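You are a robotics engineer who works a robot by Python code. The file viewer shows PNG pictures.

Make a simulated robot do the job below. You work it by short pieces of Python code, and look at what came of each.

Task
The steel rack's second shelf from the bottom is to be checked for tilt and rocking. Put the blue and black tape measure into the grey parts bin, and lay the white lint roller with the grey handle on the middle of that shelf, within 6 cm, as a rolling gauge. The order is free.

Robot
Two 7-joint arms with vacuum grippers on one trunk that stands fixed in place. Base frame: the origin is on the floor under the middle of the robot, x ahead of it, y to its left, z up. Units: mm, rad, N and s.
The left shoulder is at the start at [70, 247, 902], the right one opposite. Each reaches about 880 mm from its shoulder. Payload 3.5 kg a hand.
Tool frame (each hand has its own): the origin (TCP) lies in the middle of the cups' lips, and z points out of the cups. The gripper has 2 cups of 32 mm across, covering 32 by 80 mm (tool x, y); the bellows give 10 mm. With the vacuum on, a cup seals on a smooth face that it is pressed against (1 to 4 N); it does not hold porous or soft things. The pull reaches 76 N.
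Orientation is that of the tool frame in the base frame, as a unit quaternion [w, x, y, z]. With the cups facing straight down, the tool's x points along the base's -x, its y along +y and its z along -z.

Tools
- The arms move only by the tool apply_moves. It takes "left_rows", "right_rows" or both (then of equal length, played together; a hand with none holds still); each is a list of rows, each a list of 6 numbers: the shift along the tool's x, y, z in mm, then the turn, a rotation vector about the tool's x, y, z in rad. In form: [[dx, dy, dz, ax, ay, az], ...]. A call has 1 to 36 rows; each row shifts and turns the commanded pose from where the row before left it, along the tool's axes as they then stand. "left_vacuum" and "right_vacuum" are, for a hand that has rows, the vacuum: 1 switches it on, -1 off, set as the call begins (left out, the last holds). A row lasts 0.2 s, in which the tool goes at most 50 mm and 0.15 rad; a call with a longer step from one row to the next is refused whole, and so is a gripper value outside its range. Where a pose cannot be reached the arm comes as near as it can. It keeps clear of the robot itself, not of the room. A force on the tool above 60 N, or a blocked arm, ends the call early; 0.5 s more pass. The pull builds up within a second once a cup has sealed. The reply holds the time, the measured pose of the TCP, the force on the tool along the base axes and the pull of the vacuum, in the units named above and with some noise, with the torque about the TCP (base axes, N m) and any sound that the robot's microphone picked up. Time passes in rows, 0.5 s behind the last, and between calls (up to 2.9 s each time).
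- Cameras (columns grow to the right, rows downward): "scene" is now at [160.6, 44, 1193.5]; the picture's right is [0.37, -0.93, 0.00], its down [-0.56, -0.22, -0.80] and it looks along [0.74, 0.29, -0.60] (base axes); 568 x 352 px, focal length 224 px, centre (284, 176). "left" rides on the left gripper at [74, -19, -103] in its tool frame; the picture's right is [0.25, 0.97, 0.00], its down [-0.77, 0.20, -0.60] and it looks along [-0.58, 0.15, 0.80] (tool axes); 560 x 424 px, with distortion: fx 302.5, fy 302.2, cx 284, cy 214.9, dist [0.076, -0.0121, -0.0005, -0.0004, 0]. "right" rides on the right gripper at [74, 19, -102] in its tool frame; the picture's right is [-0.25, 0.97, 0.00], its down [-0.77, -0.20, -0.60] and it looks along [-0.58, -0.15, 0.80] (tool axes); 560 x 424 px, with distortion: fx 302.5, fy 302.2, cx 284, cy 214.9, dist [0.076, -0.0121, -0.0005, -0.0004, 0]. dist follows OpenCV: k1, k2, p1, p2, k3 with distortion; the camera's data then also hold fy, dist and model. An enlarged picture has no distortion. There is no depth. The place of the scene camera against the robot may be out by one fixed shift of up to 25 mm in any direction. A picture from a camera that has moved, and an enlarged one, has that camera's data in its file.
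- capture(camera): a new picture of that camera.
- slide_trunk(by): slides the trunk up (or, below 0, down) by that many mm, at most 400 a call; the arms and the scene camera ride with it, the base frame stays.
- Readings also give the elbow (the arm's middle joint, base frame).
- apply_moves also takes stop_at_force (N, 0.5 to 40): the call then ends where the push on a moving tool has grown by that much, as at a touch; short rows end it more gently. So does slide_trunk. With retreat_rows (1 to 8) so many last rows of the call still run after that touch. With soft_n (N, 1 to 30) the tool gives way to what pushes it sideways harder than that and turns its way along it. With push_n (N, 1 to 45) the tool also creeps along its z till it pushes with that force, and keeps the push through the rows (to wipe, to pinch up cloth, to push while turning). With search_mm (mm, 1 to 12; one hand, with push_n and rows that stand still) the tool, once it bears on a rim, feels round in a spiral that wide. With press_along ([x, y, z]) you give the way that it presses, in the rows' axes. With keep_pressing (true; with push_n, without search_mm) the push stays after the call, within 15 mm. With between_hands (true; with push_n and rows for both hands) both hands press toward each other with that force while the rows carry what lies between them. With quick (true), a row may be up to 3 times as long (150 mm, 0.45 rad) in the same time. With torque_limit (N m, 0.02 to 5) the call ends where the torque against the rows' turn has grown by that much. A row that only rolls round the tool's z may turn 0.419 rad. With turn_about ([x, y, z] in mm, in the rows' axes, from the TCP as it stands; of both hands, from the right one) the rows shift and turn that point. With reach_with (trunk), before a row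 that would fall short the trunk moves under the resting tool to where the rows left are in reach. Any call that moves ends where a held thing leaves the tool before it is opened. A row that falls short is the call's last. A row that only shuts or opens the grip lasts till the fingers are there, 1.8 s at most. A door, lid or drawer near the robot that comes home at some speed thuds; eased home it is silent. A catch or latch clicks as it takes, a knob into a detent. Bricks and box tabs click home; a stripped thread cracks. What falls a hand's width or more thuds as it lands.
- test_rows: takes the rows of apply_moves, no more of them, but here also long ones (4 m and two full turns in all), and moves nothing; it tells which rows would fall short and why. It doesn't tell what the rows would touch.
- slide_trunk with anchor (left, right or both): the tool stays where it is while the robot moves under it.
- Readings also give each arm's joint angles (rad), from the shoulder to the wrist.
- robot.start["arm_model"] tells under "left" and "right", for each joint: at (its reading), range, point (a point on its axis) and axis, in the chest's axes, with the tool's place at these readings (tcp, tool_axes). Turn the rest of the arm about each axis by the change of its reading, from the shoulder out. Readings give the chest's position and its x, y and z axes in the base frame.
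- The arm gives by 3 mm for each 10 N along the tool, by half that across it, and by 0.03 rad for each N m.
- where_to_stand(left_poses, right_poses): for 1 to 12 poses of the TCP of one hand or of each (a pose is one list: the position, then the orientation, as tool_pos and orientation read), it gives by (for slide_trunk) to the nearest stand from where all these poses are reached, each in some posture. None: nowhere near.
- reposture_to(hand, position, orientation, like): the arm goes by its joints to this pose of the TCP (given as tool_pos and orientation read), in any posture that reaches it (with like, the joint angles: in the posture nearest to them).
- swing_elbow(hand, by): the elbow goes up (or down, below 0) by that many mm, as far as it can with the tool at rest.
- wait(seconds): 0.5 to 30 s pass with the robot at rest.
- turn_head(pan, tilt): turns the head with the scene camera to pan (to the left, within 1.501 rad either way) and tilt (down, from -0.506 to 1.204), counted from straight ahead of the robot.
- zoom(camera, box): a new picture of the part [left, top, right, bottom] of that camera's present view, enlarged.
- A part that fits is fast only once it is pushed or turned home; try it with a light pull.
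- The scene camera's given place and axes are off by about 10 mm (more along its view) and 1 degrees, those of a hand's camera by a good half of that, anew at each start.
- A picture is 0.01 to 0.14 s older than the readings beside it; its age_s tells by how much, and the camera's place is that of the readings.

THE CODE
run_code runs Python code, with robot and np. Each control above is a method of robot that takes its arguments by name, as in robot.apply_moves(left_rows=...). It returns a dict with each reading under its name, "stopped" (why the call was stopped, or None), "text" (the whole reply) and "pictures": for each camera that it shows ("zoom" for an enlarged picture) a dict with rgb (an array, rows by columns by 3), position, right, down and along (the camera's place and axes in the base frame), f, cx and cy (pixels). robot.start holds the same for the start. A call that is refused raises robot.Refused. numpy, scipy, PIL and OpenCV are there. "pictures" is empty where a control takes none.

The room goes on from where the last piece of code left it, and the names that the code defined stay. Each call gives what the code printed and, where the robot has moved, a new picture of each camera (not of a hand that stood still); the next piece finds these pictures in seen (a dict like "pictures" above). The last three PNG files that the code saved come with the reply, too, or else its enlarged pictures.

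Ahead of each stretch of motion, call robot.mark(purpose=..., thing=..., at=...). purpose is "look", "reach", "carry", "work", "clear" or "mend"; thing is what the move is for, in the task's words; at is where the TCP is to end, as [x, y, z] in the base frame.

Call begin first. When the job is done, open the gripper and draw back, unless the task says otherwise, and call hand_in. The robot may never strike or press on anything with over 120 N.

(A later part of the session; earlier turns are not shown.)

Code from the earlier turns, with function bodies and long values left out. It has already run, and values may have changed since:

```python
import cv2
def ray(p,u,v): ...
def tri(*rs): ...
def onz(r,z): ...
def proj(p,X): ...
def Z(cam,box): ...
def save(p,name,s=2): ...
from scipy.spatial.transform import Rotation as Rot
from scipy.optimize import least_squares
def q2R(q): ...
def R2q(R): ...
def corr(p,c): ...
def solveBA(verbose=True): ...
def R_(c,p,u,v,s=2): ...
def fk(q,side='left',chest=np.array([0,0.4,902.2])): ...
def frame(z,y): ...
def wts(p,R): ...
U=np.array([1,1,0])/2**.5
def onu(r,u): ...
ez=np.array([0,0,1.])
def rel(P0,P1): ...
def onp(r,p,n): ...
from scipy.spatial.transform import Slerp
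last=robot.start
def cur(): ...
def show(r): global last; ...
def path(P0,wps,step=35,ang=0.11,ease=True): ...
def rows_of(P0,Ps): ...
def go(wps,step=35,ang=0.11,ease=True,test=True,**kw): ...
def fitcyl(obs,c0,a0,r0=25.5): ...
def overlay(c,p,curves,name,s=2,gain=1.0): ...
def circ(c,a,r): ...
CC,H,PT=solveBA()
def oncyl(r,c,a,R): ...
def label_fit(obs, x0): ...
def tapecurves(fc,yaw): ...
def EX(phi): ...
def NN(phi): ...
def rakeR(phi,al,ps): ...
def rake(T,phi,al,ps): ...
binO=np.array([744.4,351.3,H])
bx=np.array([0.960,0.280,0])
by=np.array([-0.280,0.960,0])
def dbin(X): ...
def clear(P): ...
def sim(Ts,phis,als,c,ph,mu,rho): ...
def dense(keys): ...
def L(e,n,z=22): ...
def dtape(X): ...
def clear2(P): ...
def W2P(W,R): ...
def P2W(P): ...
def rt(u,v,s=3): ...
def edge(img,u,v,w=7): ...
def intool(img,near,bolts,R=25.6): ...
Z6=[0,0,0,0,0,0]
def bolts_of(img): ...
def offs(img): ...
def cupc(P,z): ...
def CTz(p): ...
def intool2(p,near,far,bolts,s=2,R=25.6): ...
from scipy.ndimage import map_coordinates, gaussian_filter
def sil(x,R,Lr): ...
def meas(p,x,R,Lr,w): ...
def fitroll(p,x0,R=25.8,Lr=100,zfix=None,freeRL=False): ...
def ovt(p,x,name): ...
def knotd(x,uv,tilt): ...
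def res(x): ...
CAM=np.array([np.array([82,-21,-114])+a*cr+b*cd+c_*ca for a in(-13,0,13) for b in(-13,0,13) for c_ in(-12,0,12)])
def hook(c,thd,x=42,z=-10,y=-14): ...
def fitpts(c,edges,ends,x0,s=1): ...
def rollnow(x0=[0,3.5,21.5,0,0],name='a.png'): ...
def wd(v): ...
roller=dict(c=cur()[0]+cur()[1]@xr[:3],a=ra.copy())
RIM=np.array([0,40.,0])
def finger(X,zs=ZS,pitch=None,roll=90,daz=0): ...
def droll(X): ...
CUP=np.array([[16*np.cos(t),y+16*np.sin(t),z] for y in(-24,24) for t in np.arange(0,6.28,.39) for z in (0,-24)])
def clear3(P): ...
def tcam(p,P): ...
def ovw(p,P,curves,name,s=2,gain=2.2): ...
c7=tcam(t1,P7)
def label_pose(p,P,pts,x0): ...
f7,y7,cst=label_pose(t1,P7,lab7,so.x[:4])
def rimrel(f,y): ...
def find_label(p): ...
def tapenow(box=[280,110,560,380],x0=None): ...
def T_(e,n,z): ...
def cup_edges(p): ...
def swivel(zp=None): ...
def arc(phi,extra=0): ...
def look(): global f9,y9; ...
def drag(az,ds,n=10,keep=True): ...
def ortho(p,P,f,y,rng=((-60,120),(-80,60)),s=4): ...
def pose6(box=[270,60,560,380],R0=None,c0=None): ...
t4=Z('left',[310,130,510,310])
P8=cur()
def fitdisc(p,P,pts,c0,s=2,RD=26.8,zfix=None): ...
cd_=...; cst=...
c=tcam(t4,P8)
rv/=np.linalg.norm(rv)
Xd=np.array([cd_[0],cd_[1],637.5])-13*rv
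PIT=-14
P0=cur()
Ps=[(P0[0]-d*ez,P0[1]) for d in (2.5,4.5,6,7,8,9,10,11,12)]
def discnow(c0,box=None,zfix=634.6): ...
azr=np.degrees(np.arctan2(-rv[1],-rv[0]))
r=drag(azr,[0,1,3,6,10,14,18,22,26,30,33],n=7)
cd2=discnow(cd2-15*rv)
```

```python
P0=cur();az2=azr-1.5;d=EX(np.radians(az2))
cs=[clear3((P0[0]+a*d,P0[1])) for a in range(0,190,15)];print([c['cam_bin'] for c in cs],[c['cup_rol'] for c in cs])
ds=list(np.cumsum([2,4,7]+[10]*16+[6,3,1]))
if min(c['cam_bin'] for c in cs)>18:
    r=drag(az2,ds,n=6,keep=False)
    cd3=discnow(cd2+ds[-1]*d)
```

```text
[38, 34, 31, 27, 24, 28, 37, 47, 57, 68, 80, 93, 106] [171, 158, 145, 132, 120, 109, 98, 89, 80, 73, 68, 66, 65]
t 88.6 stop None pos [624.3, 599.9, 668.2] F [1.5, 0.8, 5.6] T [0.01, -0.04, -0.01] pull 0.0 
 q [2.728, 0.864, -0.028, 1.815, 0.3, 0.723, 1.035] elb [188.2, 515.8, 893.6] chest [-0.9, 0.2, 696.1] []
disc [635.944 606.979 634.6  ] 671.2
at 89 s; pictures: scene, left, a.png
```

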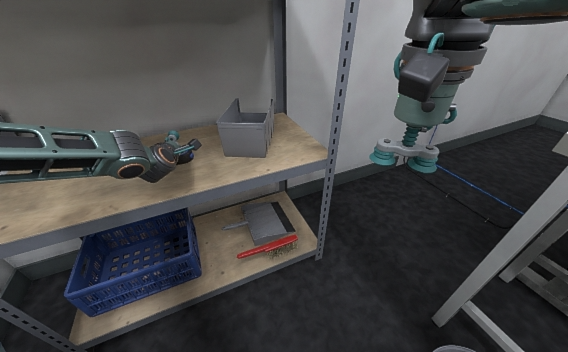

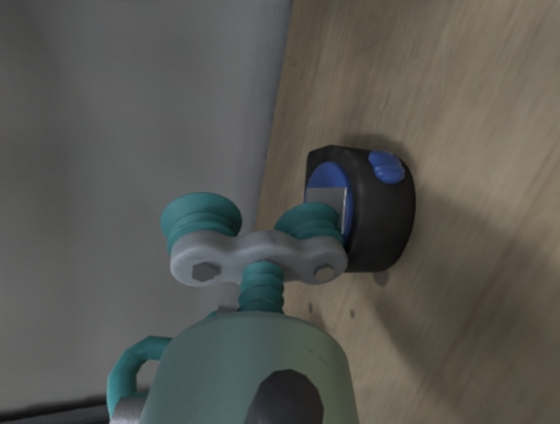

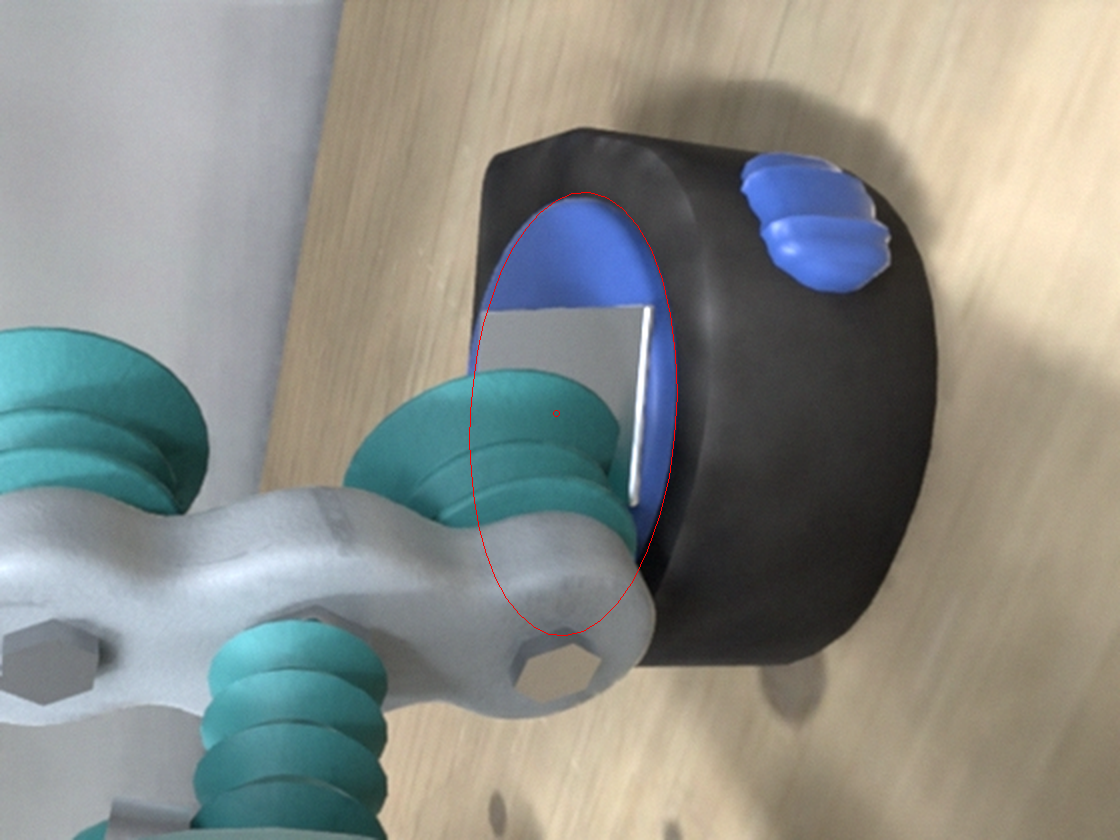

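```python
azp=np.arctan2(cd3[1]-247,cd3[0]-69.5)
def topR(az,tilt):
    t=np.radians(tilt);return frame(EX(az)*np.sin(t)-ez*np.cos(t),-EX(az))
FAR=np.array([0,-24.,0])
def top(X,az,tilt):
    R=topR(az,tilt);return (np.array(X)-R@FAR,R)
Xp=np.array([cd3[0],cd3[1],634.])
robot.mark(purpose='reach',thing='blue and black tape measure',at=[float(x) for x in top(Xp,azp,-2)[0]])
show(robot.slide_trunk(by=80))
P0=cur();Pe=top(Xp+18*ez,azp,-2);sl=Slerp([0,1],Rot.from_matrix([P0[1],Pe[1]]))
wps=[((P0[0]+Pe[0])/2+5*ez,sl(0.6).as_matrix()),Pe]
cs=[clear3(P) for P in path(P0,wps,35,0.13)];print({k:(min(c[k] for c in cs),max(c[k] for c in cs)) for k in cs[0]})
if min(c['cam_bin'] for c in cs)>20:
    r=go(wps,35,0.13)
    cd4=discnow(cd3)
    s1=Z('scene',[120,70,280,200]);save(s1,'b.png')
```

```text
t 90.2 stop None pos [624.7, 600.6, 744.1] F [-0.5, 0.2, 0.1] T [-0.03, 0.0, -0.01] pull 0.1 
 q [2.726, 0.866, -0.026, 1.817, 0.305, 0.723, 1.037] elb [191.6, 519.0, 973.3] chest [-0.1, 1.0, 775.0] []
{'reach': (478, 658), 'cam_shelf': (150, 197), 'cam_bin': (51, 123), 'cam_rol': (194, 228), 'cup_rol': (67, 99), 'cup_tape': (178, 219), 'cam_tape': (226, 337), 'cup_shelf': (53, 106)}
t 93.0 stop None pos [616.6, 593.4, 653.3] F [0.1, 0.3, -1.0] T [0.01, 0.01, -0.01] pull 0.1 
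 q [2.066, 0.497, -0.058, 0.681, 0.691, -1.302, 0.997] elb [359.4, 419.8, 897.1] chest [-0.3, 0.9, 775.1] []
disc [638.403 609.784 634.6  ] 674.7
at 93 s; pictures: scene, right, left, a.png, b.png
```

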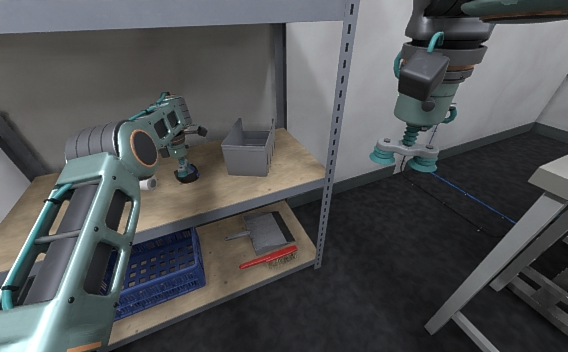

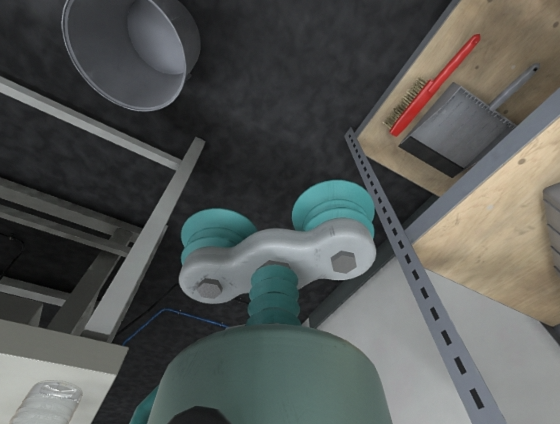

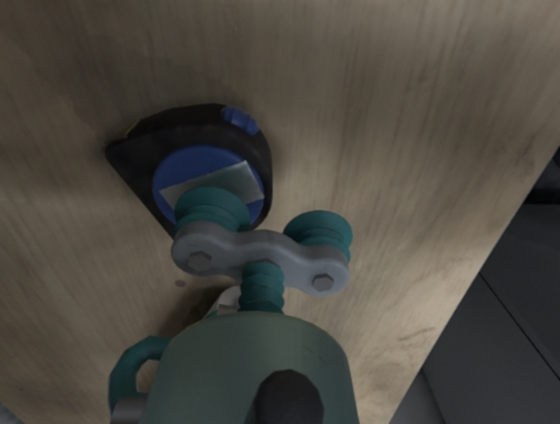

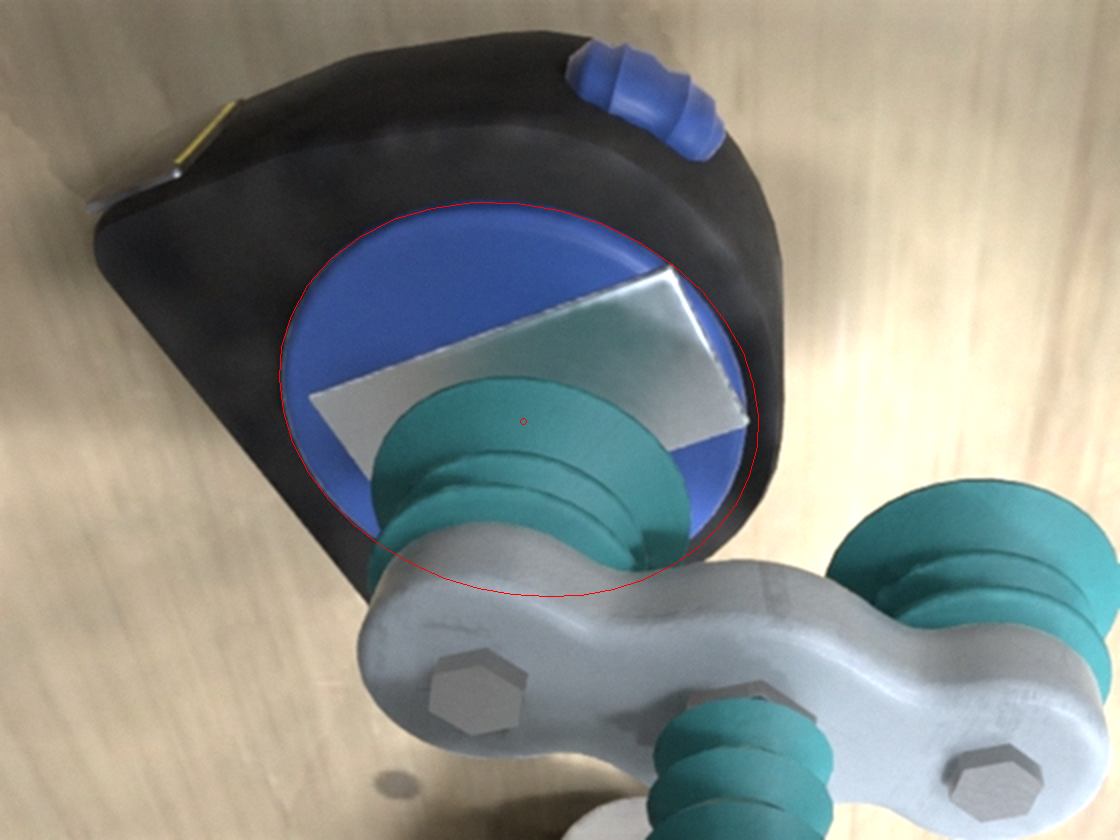

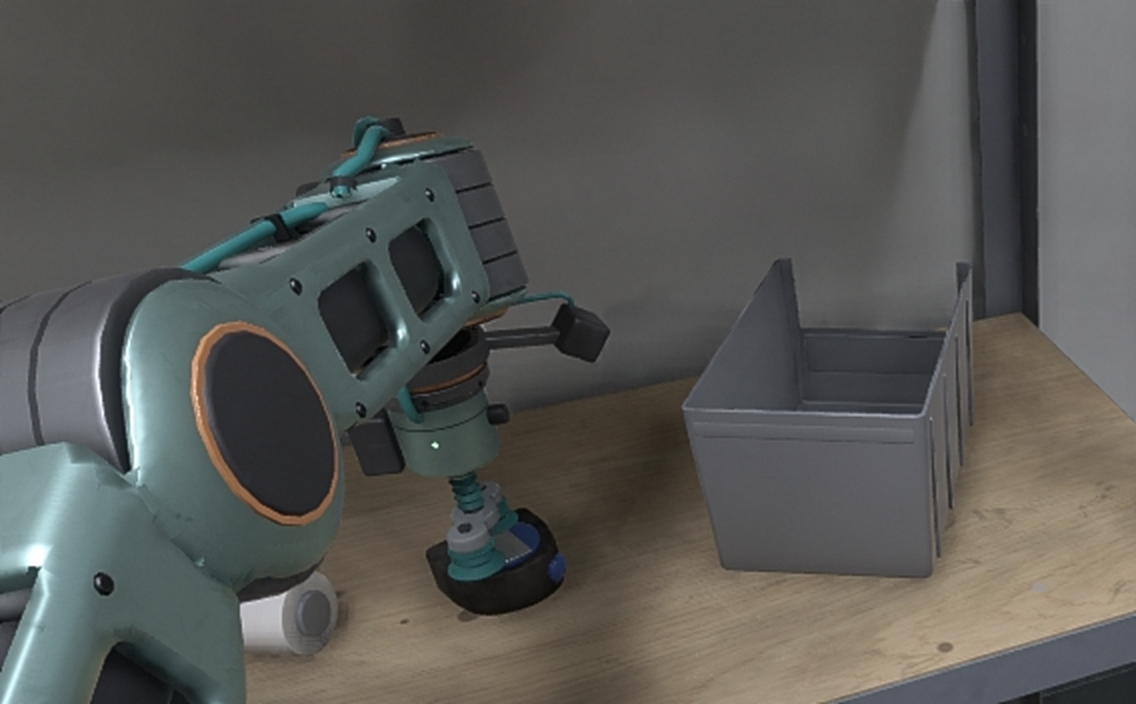

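```python
P9=cur();Xp=np.array([cd4[0],cd4[1],634.])
Ps=[top(Xp+d*ez,azp,-2) for d in (13,8,4,1,-2,-4,-6,-8)]
r=robot.apply_moves(left_rows=rows_of(P9,Ps)+[Z6],left_vacuum=1,stop_at_force=9);show(r)
# gripper side box, from the scene picture
for uv in [(366,476),(403,470),(348,430),(594,362),(611,332),(509,412),(410,465),(499,452)]:
    X=onp(R_('scene',s1,*uv),P9[0]+P9[1][:,1]*(12 if uv[0]<405 else (-21 if uv[0]>550 else 0)),P9[1][:,1]);print(uv,(P9[1].T@(X-P9[0])).round())
```

```text
t 95.0 stop None pos [620.2, 597.1, 631.4] F [0.1, 0.1, 5.3] T [0.56, -0.85, -0.05] pull 37.7 
 q [2.056, 0.524, 0.007, 0.723, 0.703, -1.192, 1.005] elb [358.0, 426.1, 893.1] chest [-0.4, -0.9, 775.9] []
(366, 476) [-46.  12. -61.]
(403, 470) [-25.  12. -62.]
(348, 430) [-46.  12. -91.]
(594, 362) [  87.  -21. -102.]
(611, 332) [ 100.  -21. -120.]
(509, 412) [ 37.   0. -86.]
(410, 465) [-25.  -0. -59.]
(499, 452) [ 25.   0. -61.]
at 95 s; pictures: scene, left
```

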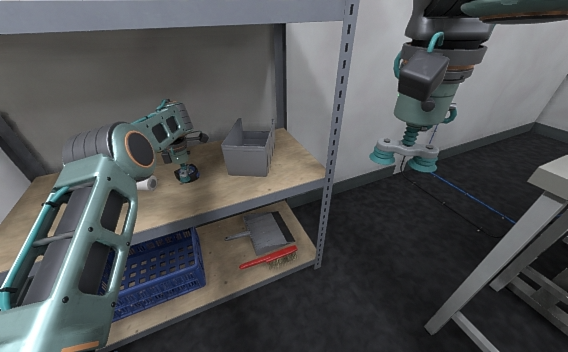

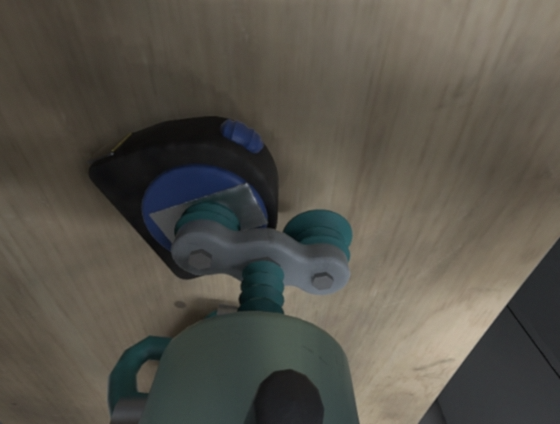

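```python
Xbin=binO+92*bx+80*by+np.array([0,0,46.])
robot.mark(purpose='carry',thing='blue and black tape measure',at=[float(x) for x in top(Xbin,np.radians(17),20)[0]])
P0=cur();Ps=[(P0[0]+d*ez,P0[1]) for d in (1.5,4,7,11,16,22,27,30)]
r=robot.apply_moves(left_rows=rows_of(P0,Ps));show(r)
s2=Z('scene',[150,130,230,190]);save(s2,'b.png')
```

```text
t 97.6 stop None pos [618.6, 597.0, 656.3] F [-0.1, -0.1, -2.4] T [0.39, -0.58, 0.0] pull 37.9 
 q [2.059, 0.492, -0.075, 0.656, 0.684, -1.325, 1.005] elb [361.6, 416.3, 892.2] chest [0.3, 0.3, 775.8] []
at 98 s; pictures: scene, left, b.png
```

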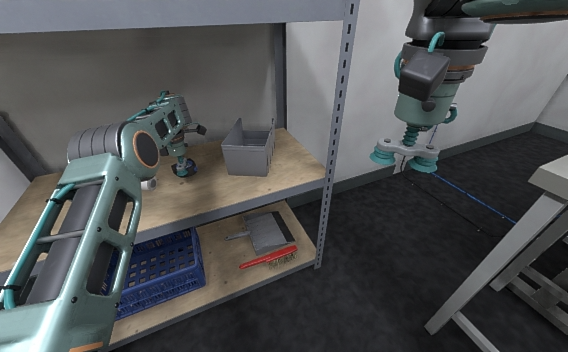

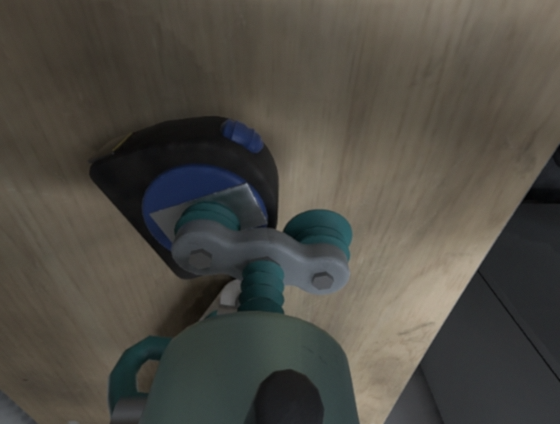

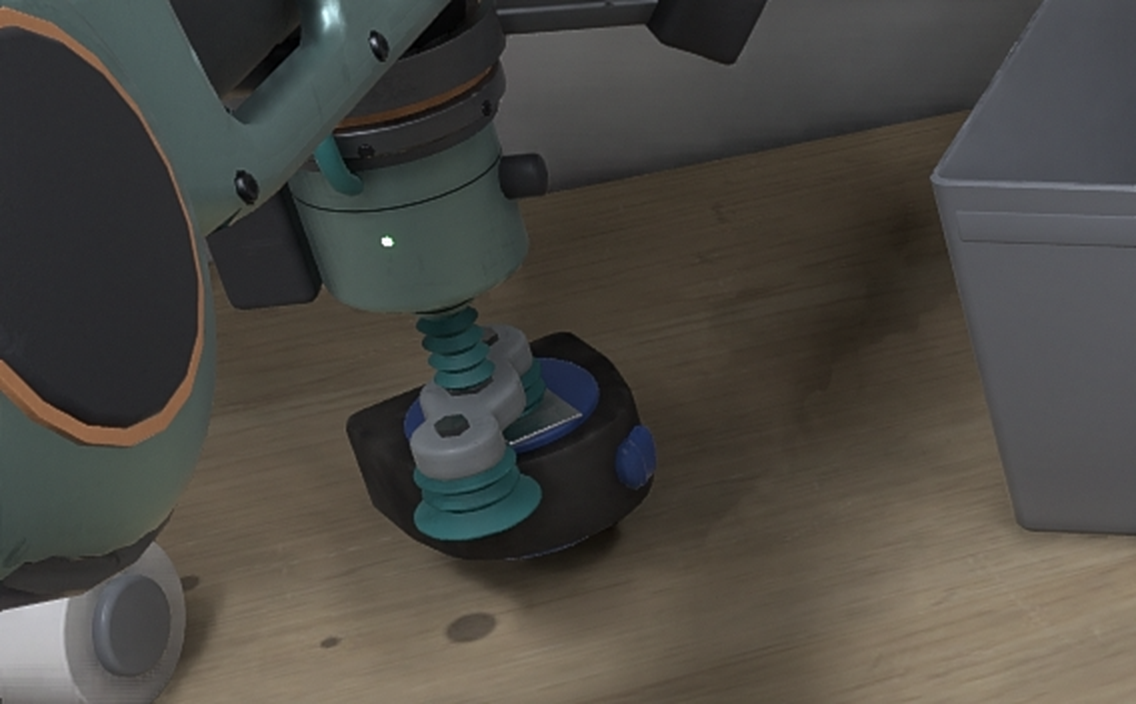

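```python
s3=Z('scene',[340,0,520,180]);PRn=(np.array(last['right_tool_pos']),q2R(last['right_orientation']))
cv=[[PRn[0]+PRn[1]@np.array([0,y,z]) for z in (-50,-170)] for y in (25,30,35,40)]+[[PRn[0]+PRn[1]@np.array([0,y,z]) for y in (20,45)] for z in (-60,-80,-100,-120,-140)]
overlay('scene',s3,cv,'a.png',3,1.3)
print([onz(R_('scene',s1,*a),721) for a in [(682,407),(925,417),(970,265),(780,260)]])
```

```text
[array([705.404, 494.45 , 721.   ]), array([744.945, 349.417, 721.   ]), array([966.832, 415.356, 721.   ]), array([927.322, 555.881, 721.   ])]
at 98 s; pictures: a.png
```

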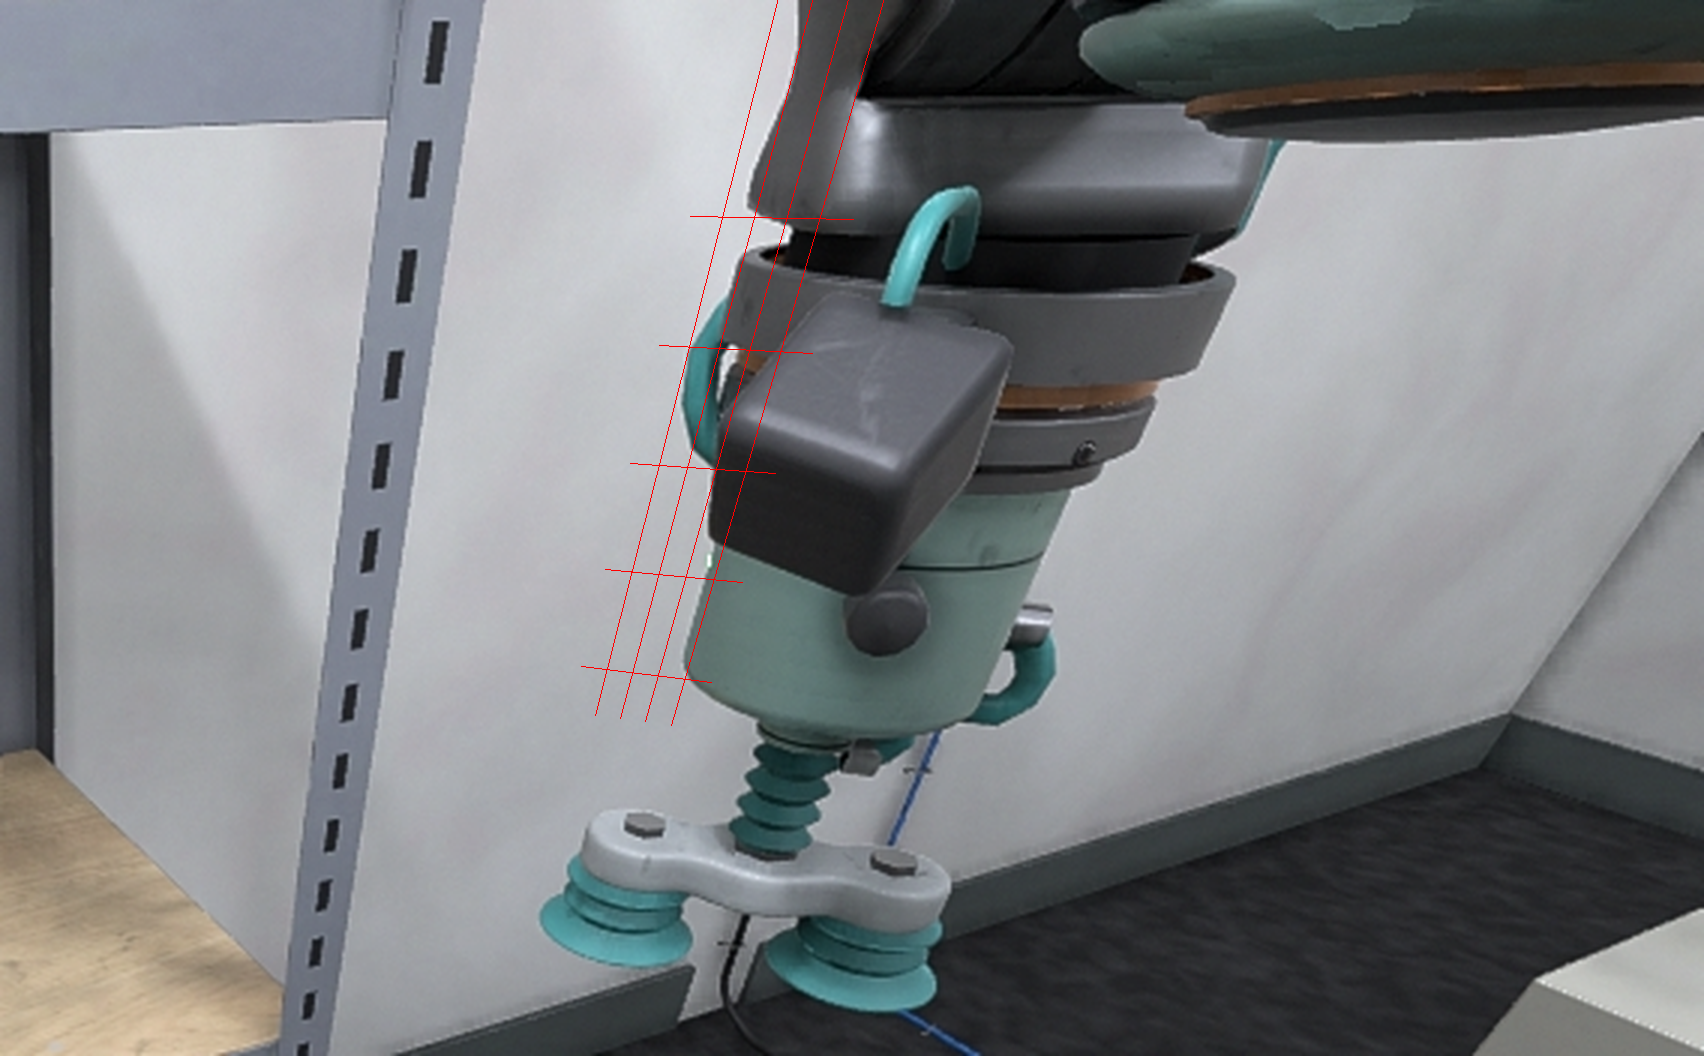

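```python
azb=np.radians(15.5)
def inbin(a,z): return binO*np.array([1,1,0])+(a+22.5)*bx+76*by+z*ez
robot.mark(purpose='carry',thing='blue and black tape measure',at=[float(x) for x in top(inbin(74,645),azb,20)[0]])
r=robot.slide_trunk(by=85);show(r)
TM=np.array([[42*np.cos(t),-24+42*np.sin(t),z] for t in np.arange(0,6.28,.3) for z in (0,37)]);TM[:,1]=np.minimum(TM[:,1],10)
def dwall(X):
    X=np.atleast_2d(X)-binO;l=np.stack([X@bx,X@by,X[:,2]],1);ins=np.minimum(np.minimum(l[:,0],232-l[:,0]),np.minimum(l[:,1],149-l[:,1]))-3
    return np.where(ins>0,np.hypot(ins,np.maximum(0,l[:,2]-123)),dbin(X+binO))
wps=[top([660,590,778],np.radians(30),7),top([735,505,788],np.radians(22),16),top(inbin(56,778),azb,20)]
Ps=path(cur(),wps,28,0.1)
print([(round(clear(P)['reach']),round(dwall(P[0]+np.vstack([TM,CUP,CAM])@P[1].T).min())) for P in Ps])
if r['left_pull']>30 and not r['stopped']:
    r=go(wps,28,0.1)
```

```text
t 99.4 stop None pos [617.2, 596.0, 742.9] F [0.7, 0.4, -2.2] T [0.41, -0.57, -0.04] pull 37.8 
 q [2.079, 0.494, -0.093, 0.691, 0.621, -1.312, 1.063] elb [359.6, 418.7, 986.5] chest [0.0, -0.1, 860.1] []
[(656, 83), (647, 70), (644, 52), (643, 33), (644, 22), (646, 22), (652, 21), (660, 20), (669, 28), (674, 35)]
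t 102.5 stop None pos [776.5, 442.0, 770.4] F [-0.2, -0.7, -1.8] T [0.12, -0.67, -0.02] pull 37.9 
 q [1.986, 0.264, 0.155, 0.548, 0.503, -1.019, 1.133] elb [400.0, 332.9, 973.9] chest [0.1, -0.1, 860.2] []
at 102 s; pictures: scene, right, left
```

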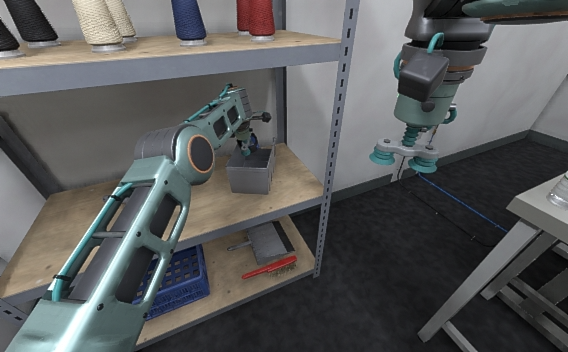

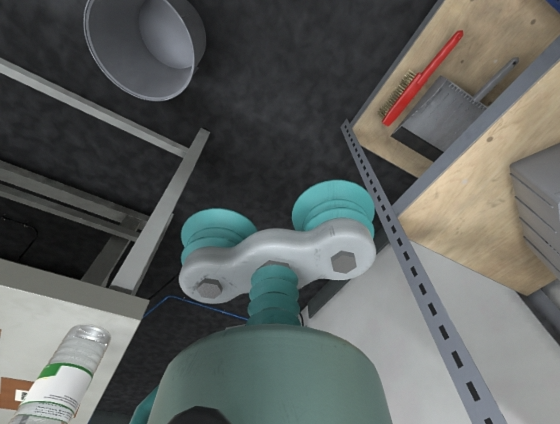

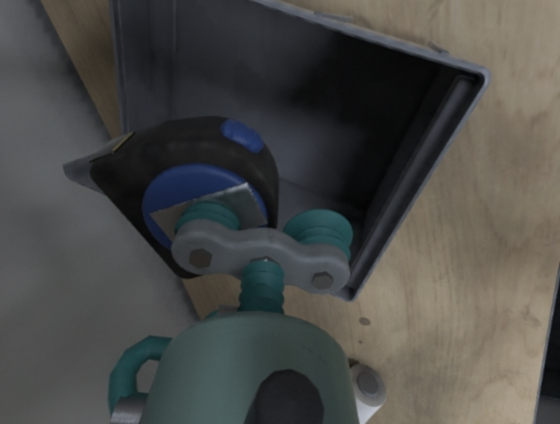

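```python
c=tcam(seen['left'],cur());cs_=[onz(ray(c,*uv),721) for uv in [(489,70),(352,301)]]
print(cs_,[((X-binO)@bx,(X-binO)@by) for X in cs_])
off=np.mean([(X-binO)@bx for X in cs_])
wps=[top(inbin(65+off,710),azb,20),top(inbin(74+off,655),azb,20)]
print([round(clear(P)['reach'],1) for P in wps])
if abs(off)<5:
    r=go(wps,20,0.1)
    if r and not r['stopped']:
        P0=cur();Ps=[(P0[0]-d*ez,P0[1]) for d in (3,5.5,7.5,9,10.5,12,13.5,15,16.5)]
        r=robot.apply_moves(left_rows=rows_of(P0,Ps),stop_at_force=3);show(r);print(cur()[0]+cur()[1]@FAR)
```

```text
[array([742.18 , 351.849, 721.   ]), array([700.221, 491.72 , 721.   ])] [(np.float64(-1.9776901825646542), np.float64(1.1482462450161348)), (np.float64(-3.094758005382241), np.float64(147.17331005516903))]
[np.float64(675.1), np.float64(684.7)]
t 105.2 stop None pos [791.1, 444.0, 647.0] F [-0.2, -0.4, -3.7] T [0.2, -0.65, 0.01] pull 37.4 
 q [1.731, 0.267, 0.204, 0.421, 0.407, -0.908, 1.19] elb [415.8, 334.0, 885.4] chest [0.1, -0.1, 860.2] []
t 107.4 stop stopped in row 8 (left hand): the force on the tool changed by as much as was asked; the commanded pose now lies on the row's line, as far along as the tool got pos [794.8, 444.0, 635.1] F [-0.5, 0.0, -1.6] T [0.18, -0.67, -0.03] pull 38.0 
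 q [1.682, 0.258, 0.19, 0.354, 0.375, -0.934, 1.216] elb [418.2, 330.9, 865.5] chest [0.0, -0.1, 860.2] []
[816.541 449.95  643.343]
at 107 s; pictures: scene, left
```

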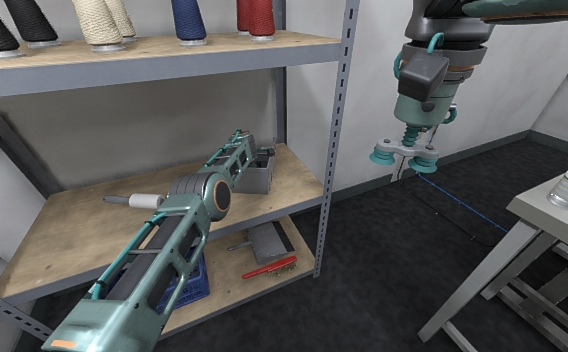

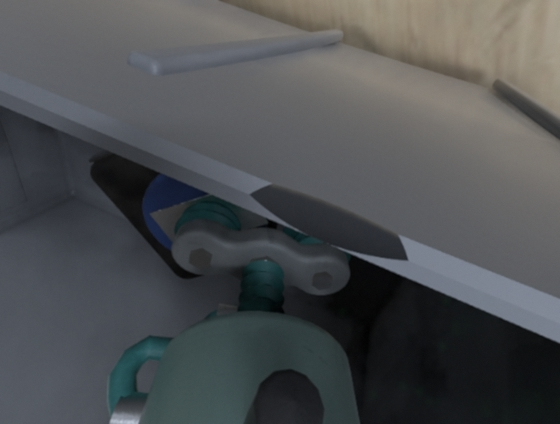

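```python
Pout=top(inbin(53,760),azb,20)
robot.mark(purpose='clear',thing='blue and black tape measure',at=[float(x) for x in Pout[0]])
r=robot.apply_moves(left_rows=[Z6]*2,left_vacuum=-1);show(r)
if r['left_pull']<1:
    r=go([top(inbin(72,662),azb,20),top(inbin(62,710),azb,20),Pout],24,0.1)
s4=Z('scene',[95,175,175,225]);s5=Z('scene',[200,125,320,205])
overlay('scene',s4,[circ(roller['c']-49.4*roller['a'],roller['a'],25.86),circ(roller['c']+49.4*roller['a'],roller['a'],25.86),[roller['c']+172*roller['a']]],'a.png',2,1.2)
overlay('scene',s5,[[binO+a*bx+b*by+123*ez for a,b in [(0,0),(232,0),(232,149),(0,149),(0,0)]]],'b.png',2,1.4)
```

```text
t 108.8 stop None pos [791.3, 443.1, 633.4] F [-0.2, 0.5, 0.9] T [0.03, -0.02, 0.02] pull 0.1 
 q [1.703, 0.264, 0.216, 0.4, 0.412, -0.901, 1.183] elb [418.3, 335.1, 876.8] chest [0.3, -0.0, 860.2] []
t 110.6 stop None pos [773.5, 438.8, 754.8] F [0.7, 0.4, -0.2] T [-0.01, 0.02, 0.01] pull 0.1 
 q [1.991, 0.276, 0.204, 0.614, 0.55, -0.939, 1.108] elb [395.0, 338.3, 973.1] chest [0.1, -0.1, 860.2] []
at 111 s; pictures: scene, left, a.png, b.png
```

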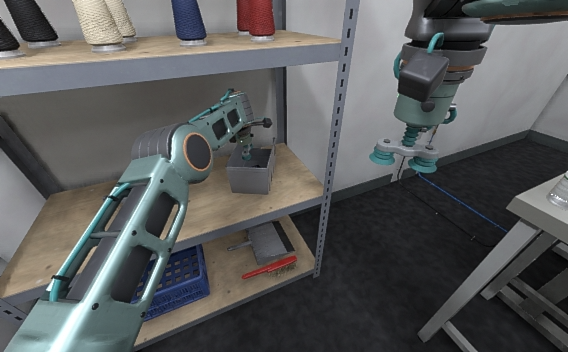

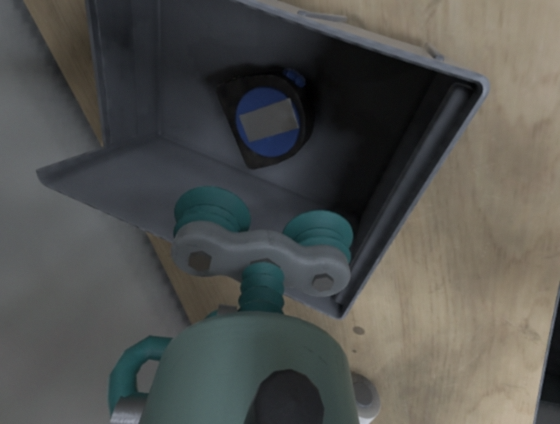

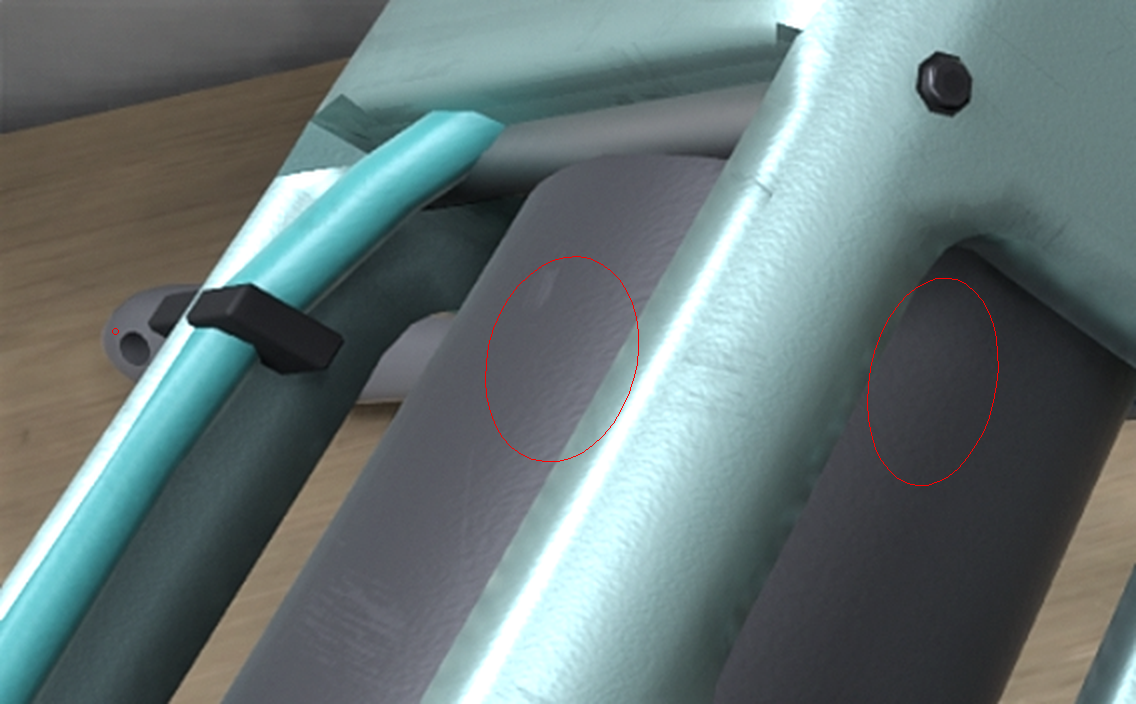

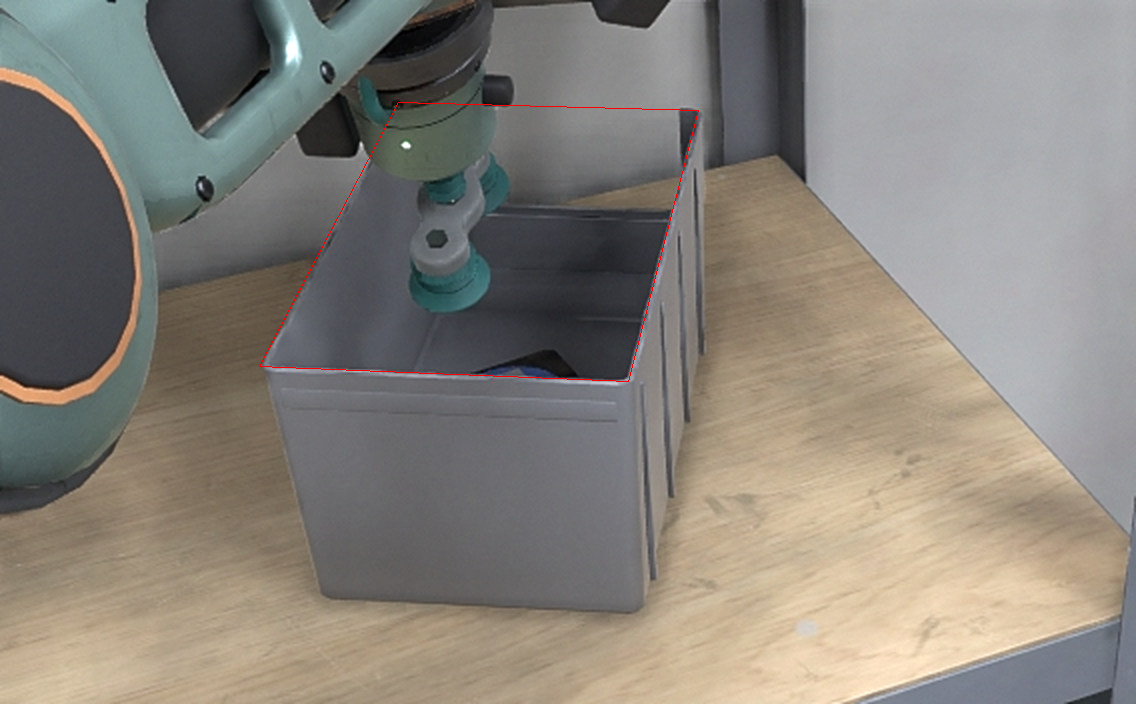

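```python
M=np.array([644.5,644.5,0])
def pushP(Q,head,lean=7):
    d=np.array([Q[0]-69.5,Q[1]-247,0]);d/=np.linalg.norm(d);t=np.radians(lean);z=d*np.sin(t)-ez*np.cos(t)
    x=EX(head);y=np.cross(z,x);return (np.array(Q,float),frame(z,y))
ra=roller['a'];rcm=roller['c']-3*np.cross(ra,ez);h0=np.arctan2(-ra[1],-ra[0])
Q0=rcm+71*ra;Q0[2]=666
robot.mark(purpose='reach',thing='white lint roller with the grey handle',at=[float(Q0[0]),float(Q0[1]),640.])
P0=cur();Pe=pushP(Q0,h0);sl=Slerp([0,1],Rot.from_matrix([P0[1],Pe[1]]))
wps=[(np.array([685,575,752.]),sl(0.35).as_matrix()),(np.array([565,740,705.]),sl(0.8).as_matrix()),Pe]
Ps=path(P0,wps,42,0.12);print([(round(clear(P)['reach']),round(dwall(P[0]+np.vstack([CUP,CAM])@P[1].T).min()),clear3(P)['cup_rol']) for P in Ps])
r=go(wps,42,0.12)
save(seen['left'] if r is None else robot.capture(camera='left')['pictures']['left'],'a.png',3)
```

```text
[(665, 21, 277), (659, 21, 240), (655, 27, 204), (653, 57, 170), (653, 95, 139), (654, 130, 110), (657, 146, 85), (662, 167, 68), (667, 190, 55), (673, 215, 43), (680, 239, 26), (683, 252, 18)]
t 113.5 stop None pos [516.9, 794.2, 664.4] F [0.4, 0.1, 0.1] T [0.01, 0.02, 0.0] pull 0.1 
 q [1.906, 0.846, -0.145, 0.469, 0.316, -1.18, 0.693] elb [297.8, 516.3, 906.5] chest [0.2, -0.0, 860.2] []
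at 113 s; pictures: scene, left, a.png
```

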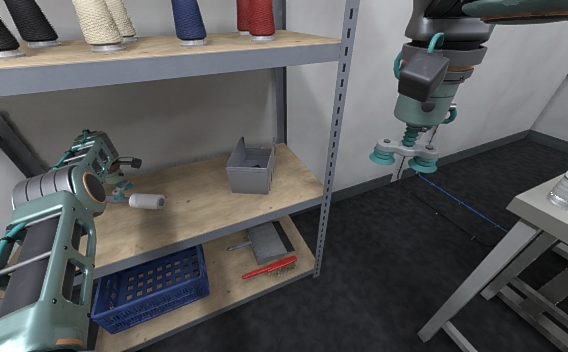

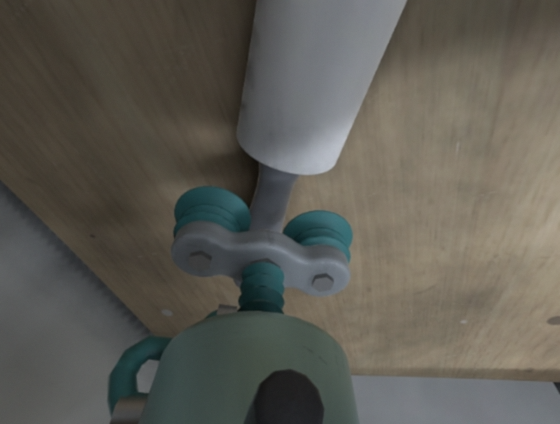

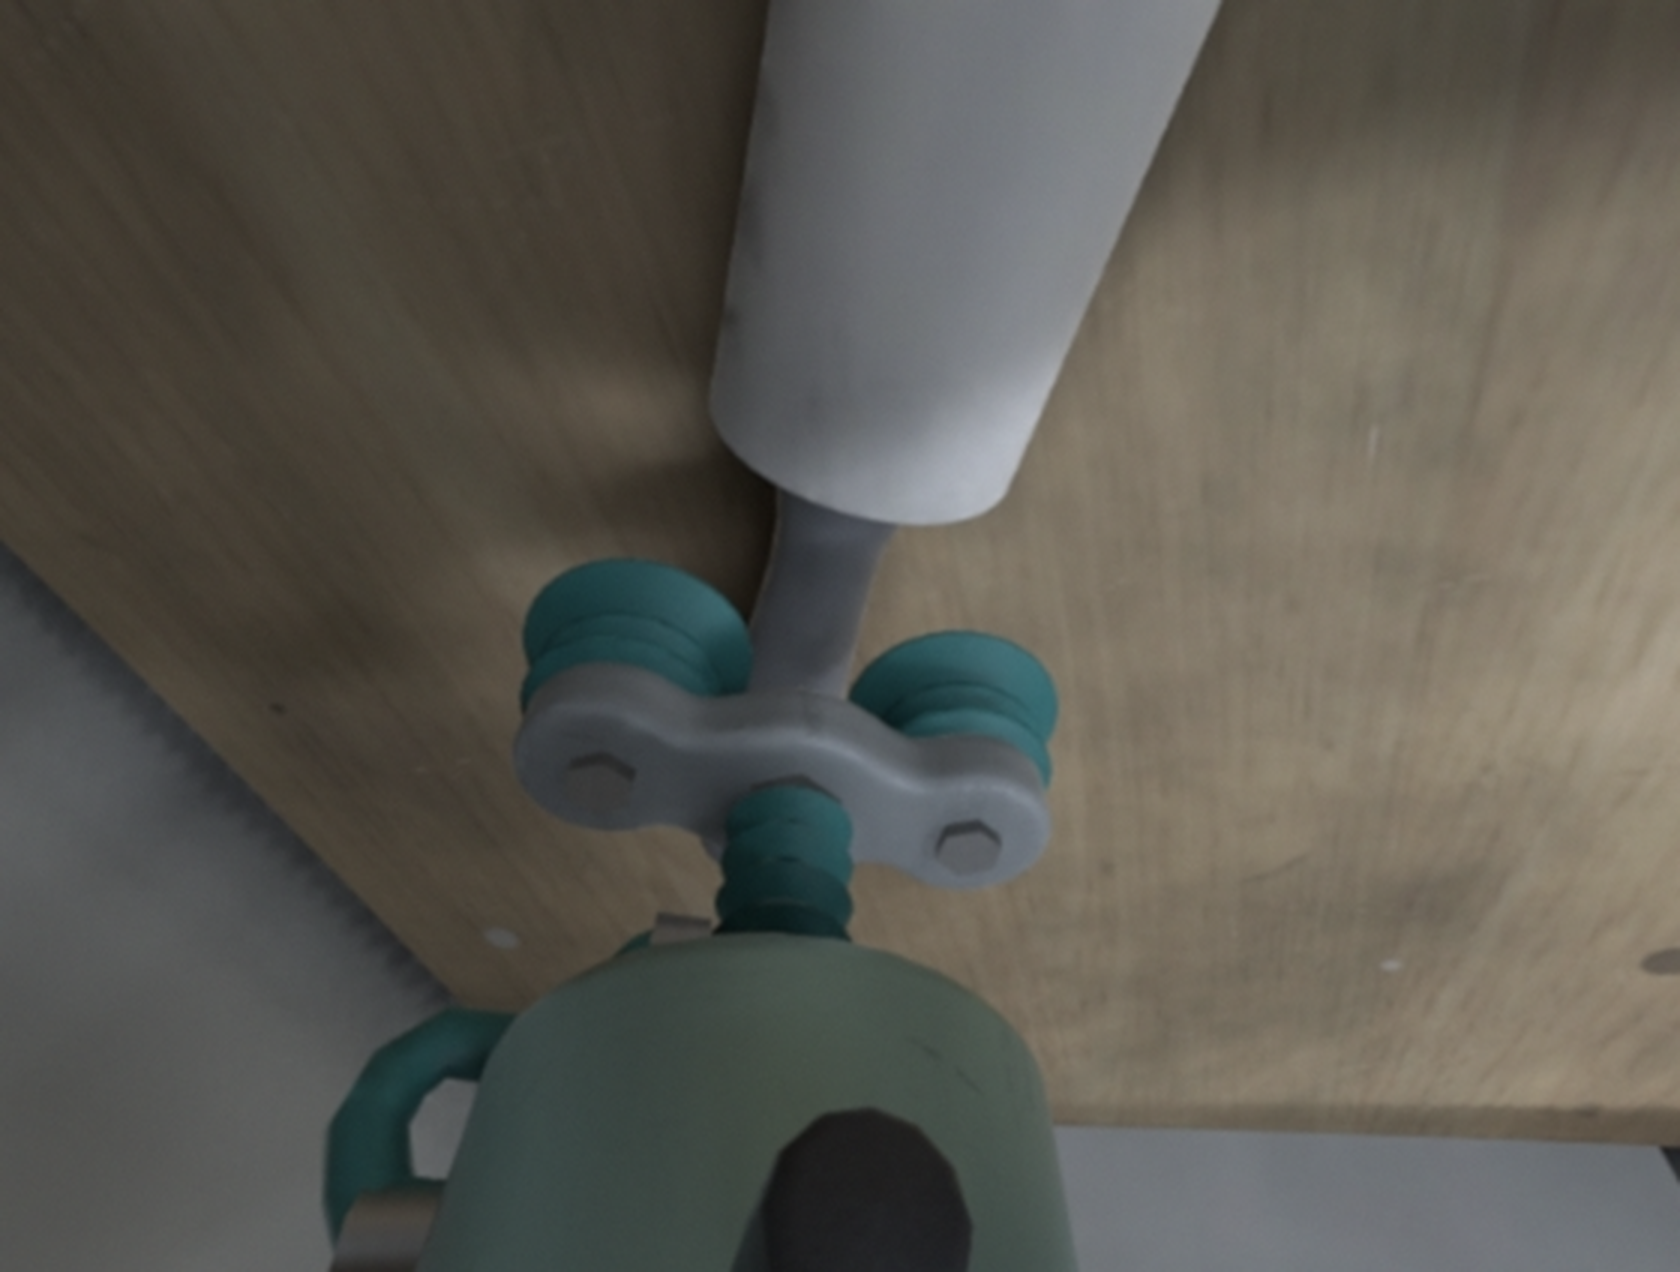

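```python
c=tcam(seen['left'],cur())
ob=[ray(c,u/3,v/3) for u,v in [(768,5),(739,200),(711,395),(1219,5),(1110,255),(1010,488)]]
rc2,ra2,rr2,e=fitcyl(ob,rcm,ra);print(rc2,ra2,rr2,e)
en=(oncyl(ray(c,860/3,517/3),rc2,ra2,rr2)-rc2)@ra2;rcm=rc2+(en-49.4)*ra2;ra=ra2;print(rcm,en)
h0=np.arctan2(-ra[1],-ra[0]);ZP=rcm[2]+16.5
Q0=rcm+65*ra;Q0[2]=ZP;h1=h0+0.8
for _ in range(20):
    Q1=M-23*EX(h1);h1=0.5*h1+0.5*(2*np.arctan2(Q1[1]-Q0[1],Q1[0]-Q0[0])-h0)
Rarc=np.linalg.norm((Q1-Q0)[:2])/2/np.sin((h1-h0)/2);Cc=Q0+Rarc*NN(h0);print(np.degrees([h0,h1]),Rarc,Q1)
def onarc(t): h=h0+(h1-h0)*t;return pushP(Cc-Rarc*NN(h),h)
print([round(clear(onarc(t))['reach']) for t in np.linspace(0,1,6)],[round(clear(onarc(t))['cam_bin']) for t in np.linspace(0,1,6)])
P0=cur();Ps=[pushP(Q0+5*ra+d*ez,h0) for d in (18,13,8,4,1.5,0)]
r=robot.apply_moves(left_rows=rows_of(P0,Ps),stop_at_force=3);show(r)
if not r['stopped']:
    robot.mark(purpose='work',thing='white lint roller with the grey handle',at=[float(x) for x in onarc(1)[0]])
    P0=cur();Ps=[pushP(Q0+2*ra,h0)]+[onarc(t) for t in (0.01,0.04,0.08,0.13,0.18,0.23,0.28,0.32,0.34)]
    r=robot.apply_moves(left_rows=rows_of(P0,Ps));show(r)
s4=Z('scene',[105,160,225,234]);save(s4,'a.png')
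```

```text
[536.724 726.006 624.158] [-0.282  0.96   0.   ] 25.82779943474485 [-0.01   0.086 -0.076  0.054 -0.039 -0.015  0.   ]
[536.748 725.926 624.158] 49.3168627542311
[-73.644 -29.103] 223.95139288562805 [624.404 655.687   0.   ]
[681, 665, 655, 652, 656, 667] [242, 209, 177, 148, 128, 115]
t 115.1 stop None pos [515.4, 795.7, 643.0] F [-0.1, -0.1, 0.5] T [0.02, -0.02, 0.0] pull 0.0 
 q [1.868, 0.864, -0.096, 0.482, 0.302, -1.138, 0.709] elb [296.9, 521.4, 897.1] chest [0.0, 0.1, 860.2] []
t 117.3 stop None pos [542.2, 731.6, 640.2] F [-0.3, 0.7, -0.1] T [-0.02, -0.04, -0.02] pull 0.1 
 q [2.03, 0.798, -0.019, 0.761, 0.538, -0.944, 0.88] elb [308.7, 503.6, 942.2] chest [0.0, -0.0, 860.2] []
at 117 s; pictures: scene, left, a.png
```

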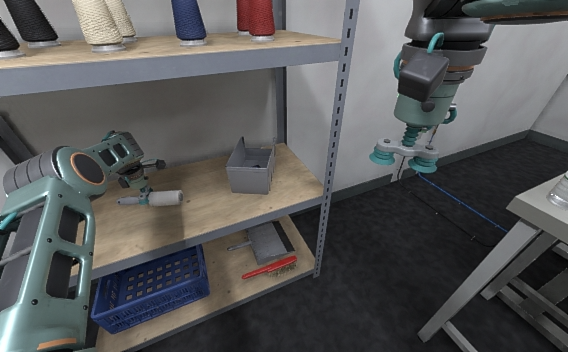

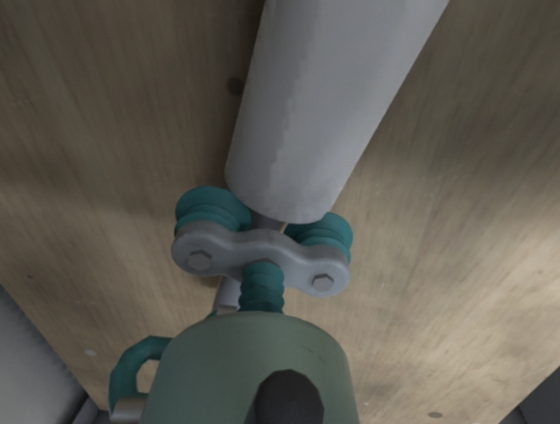

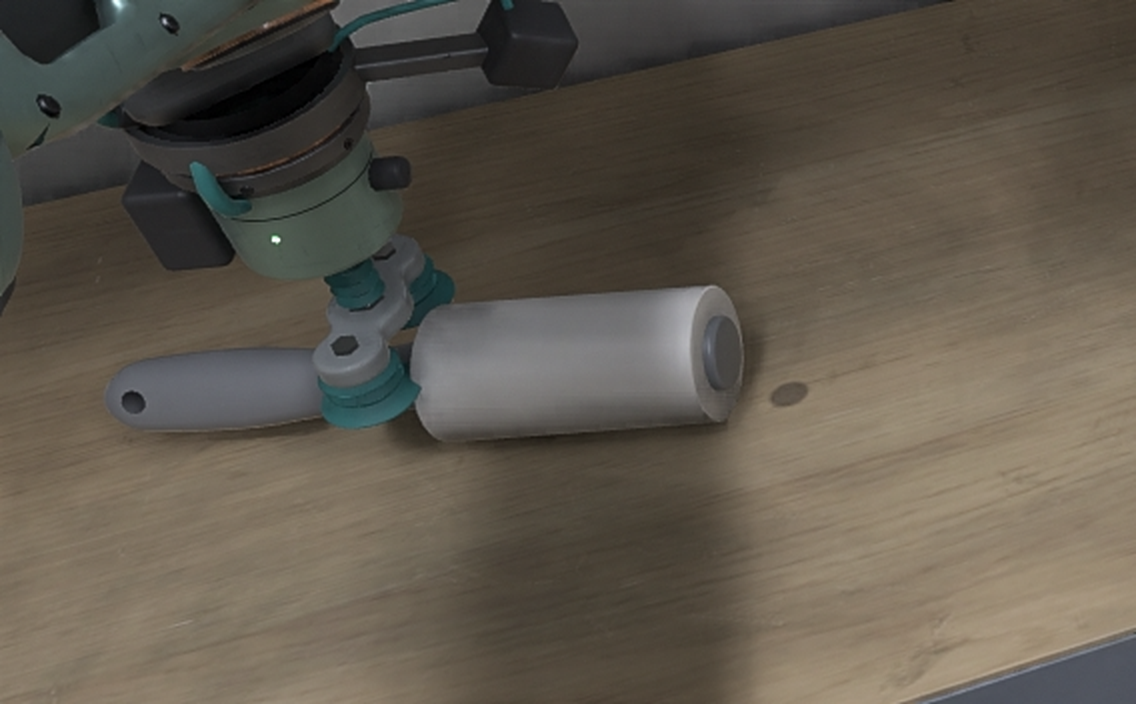

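```python
P0=cur();ts=0.34+np.cumsum([0.025,0.045]+[0.06]*9+[0.04,0.02])
r=robot.apply_moves(left_rows=rows_of(P0,[onarc(t) for t in ts]));show(r)
s4=Z('scene',[125,150,245,224]);overlay('scene',s4,[[M+H*ez],circ(M+(H+26)*ez,ez,60),[M+(H+26)*ez]],'a.png',2,1.1)
```

```text
t 120.2 stop None pos [627.2, 654.8, 640.3] F [0.1, -1.1, -0.1] T [0.01, -0.02, 0.0] pull 0.1 
 q [1.841, 0.628, 0.183, 0.539, 0.698, -1.014, 1.41] elb [360.5, 450.1, 910.7] chest [0.1, -0.1, 860.2] []
at 120 s; pictures: scene, left, a.png
```

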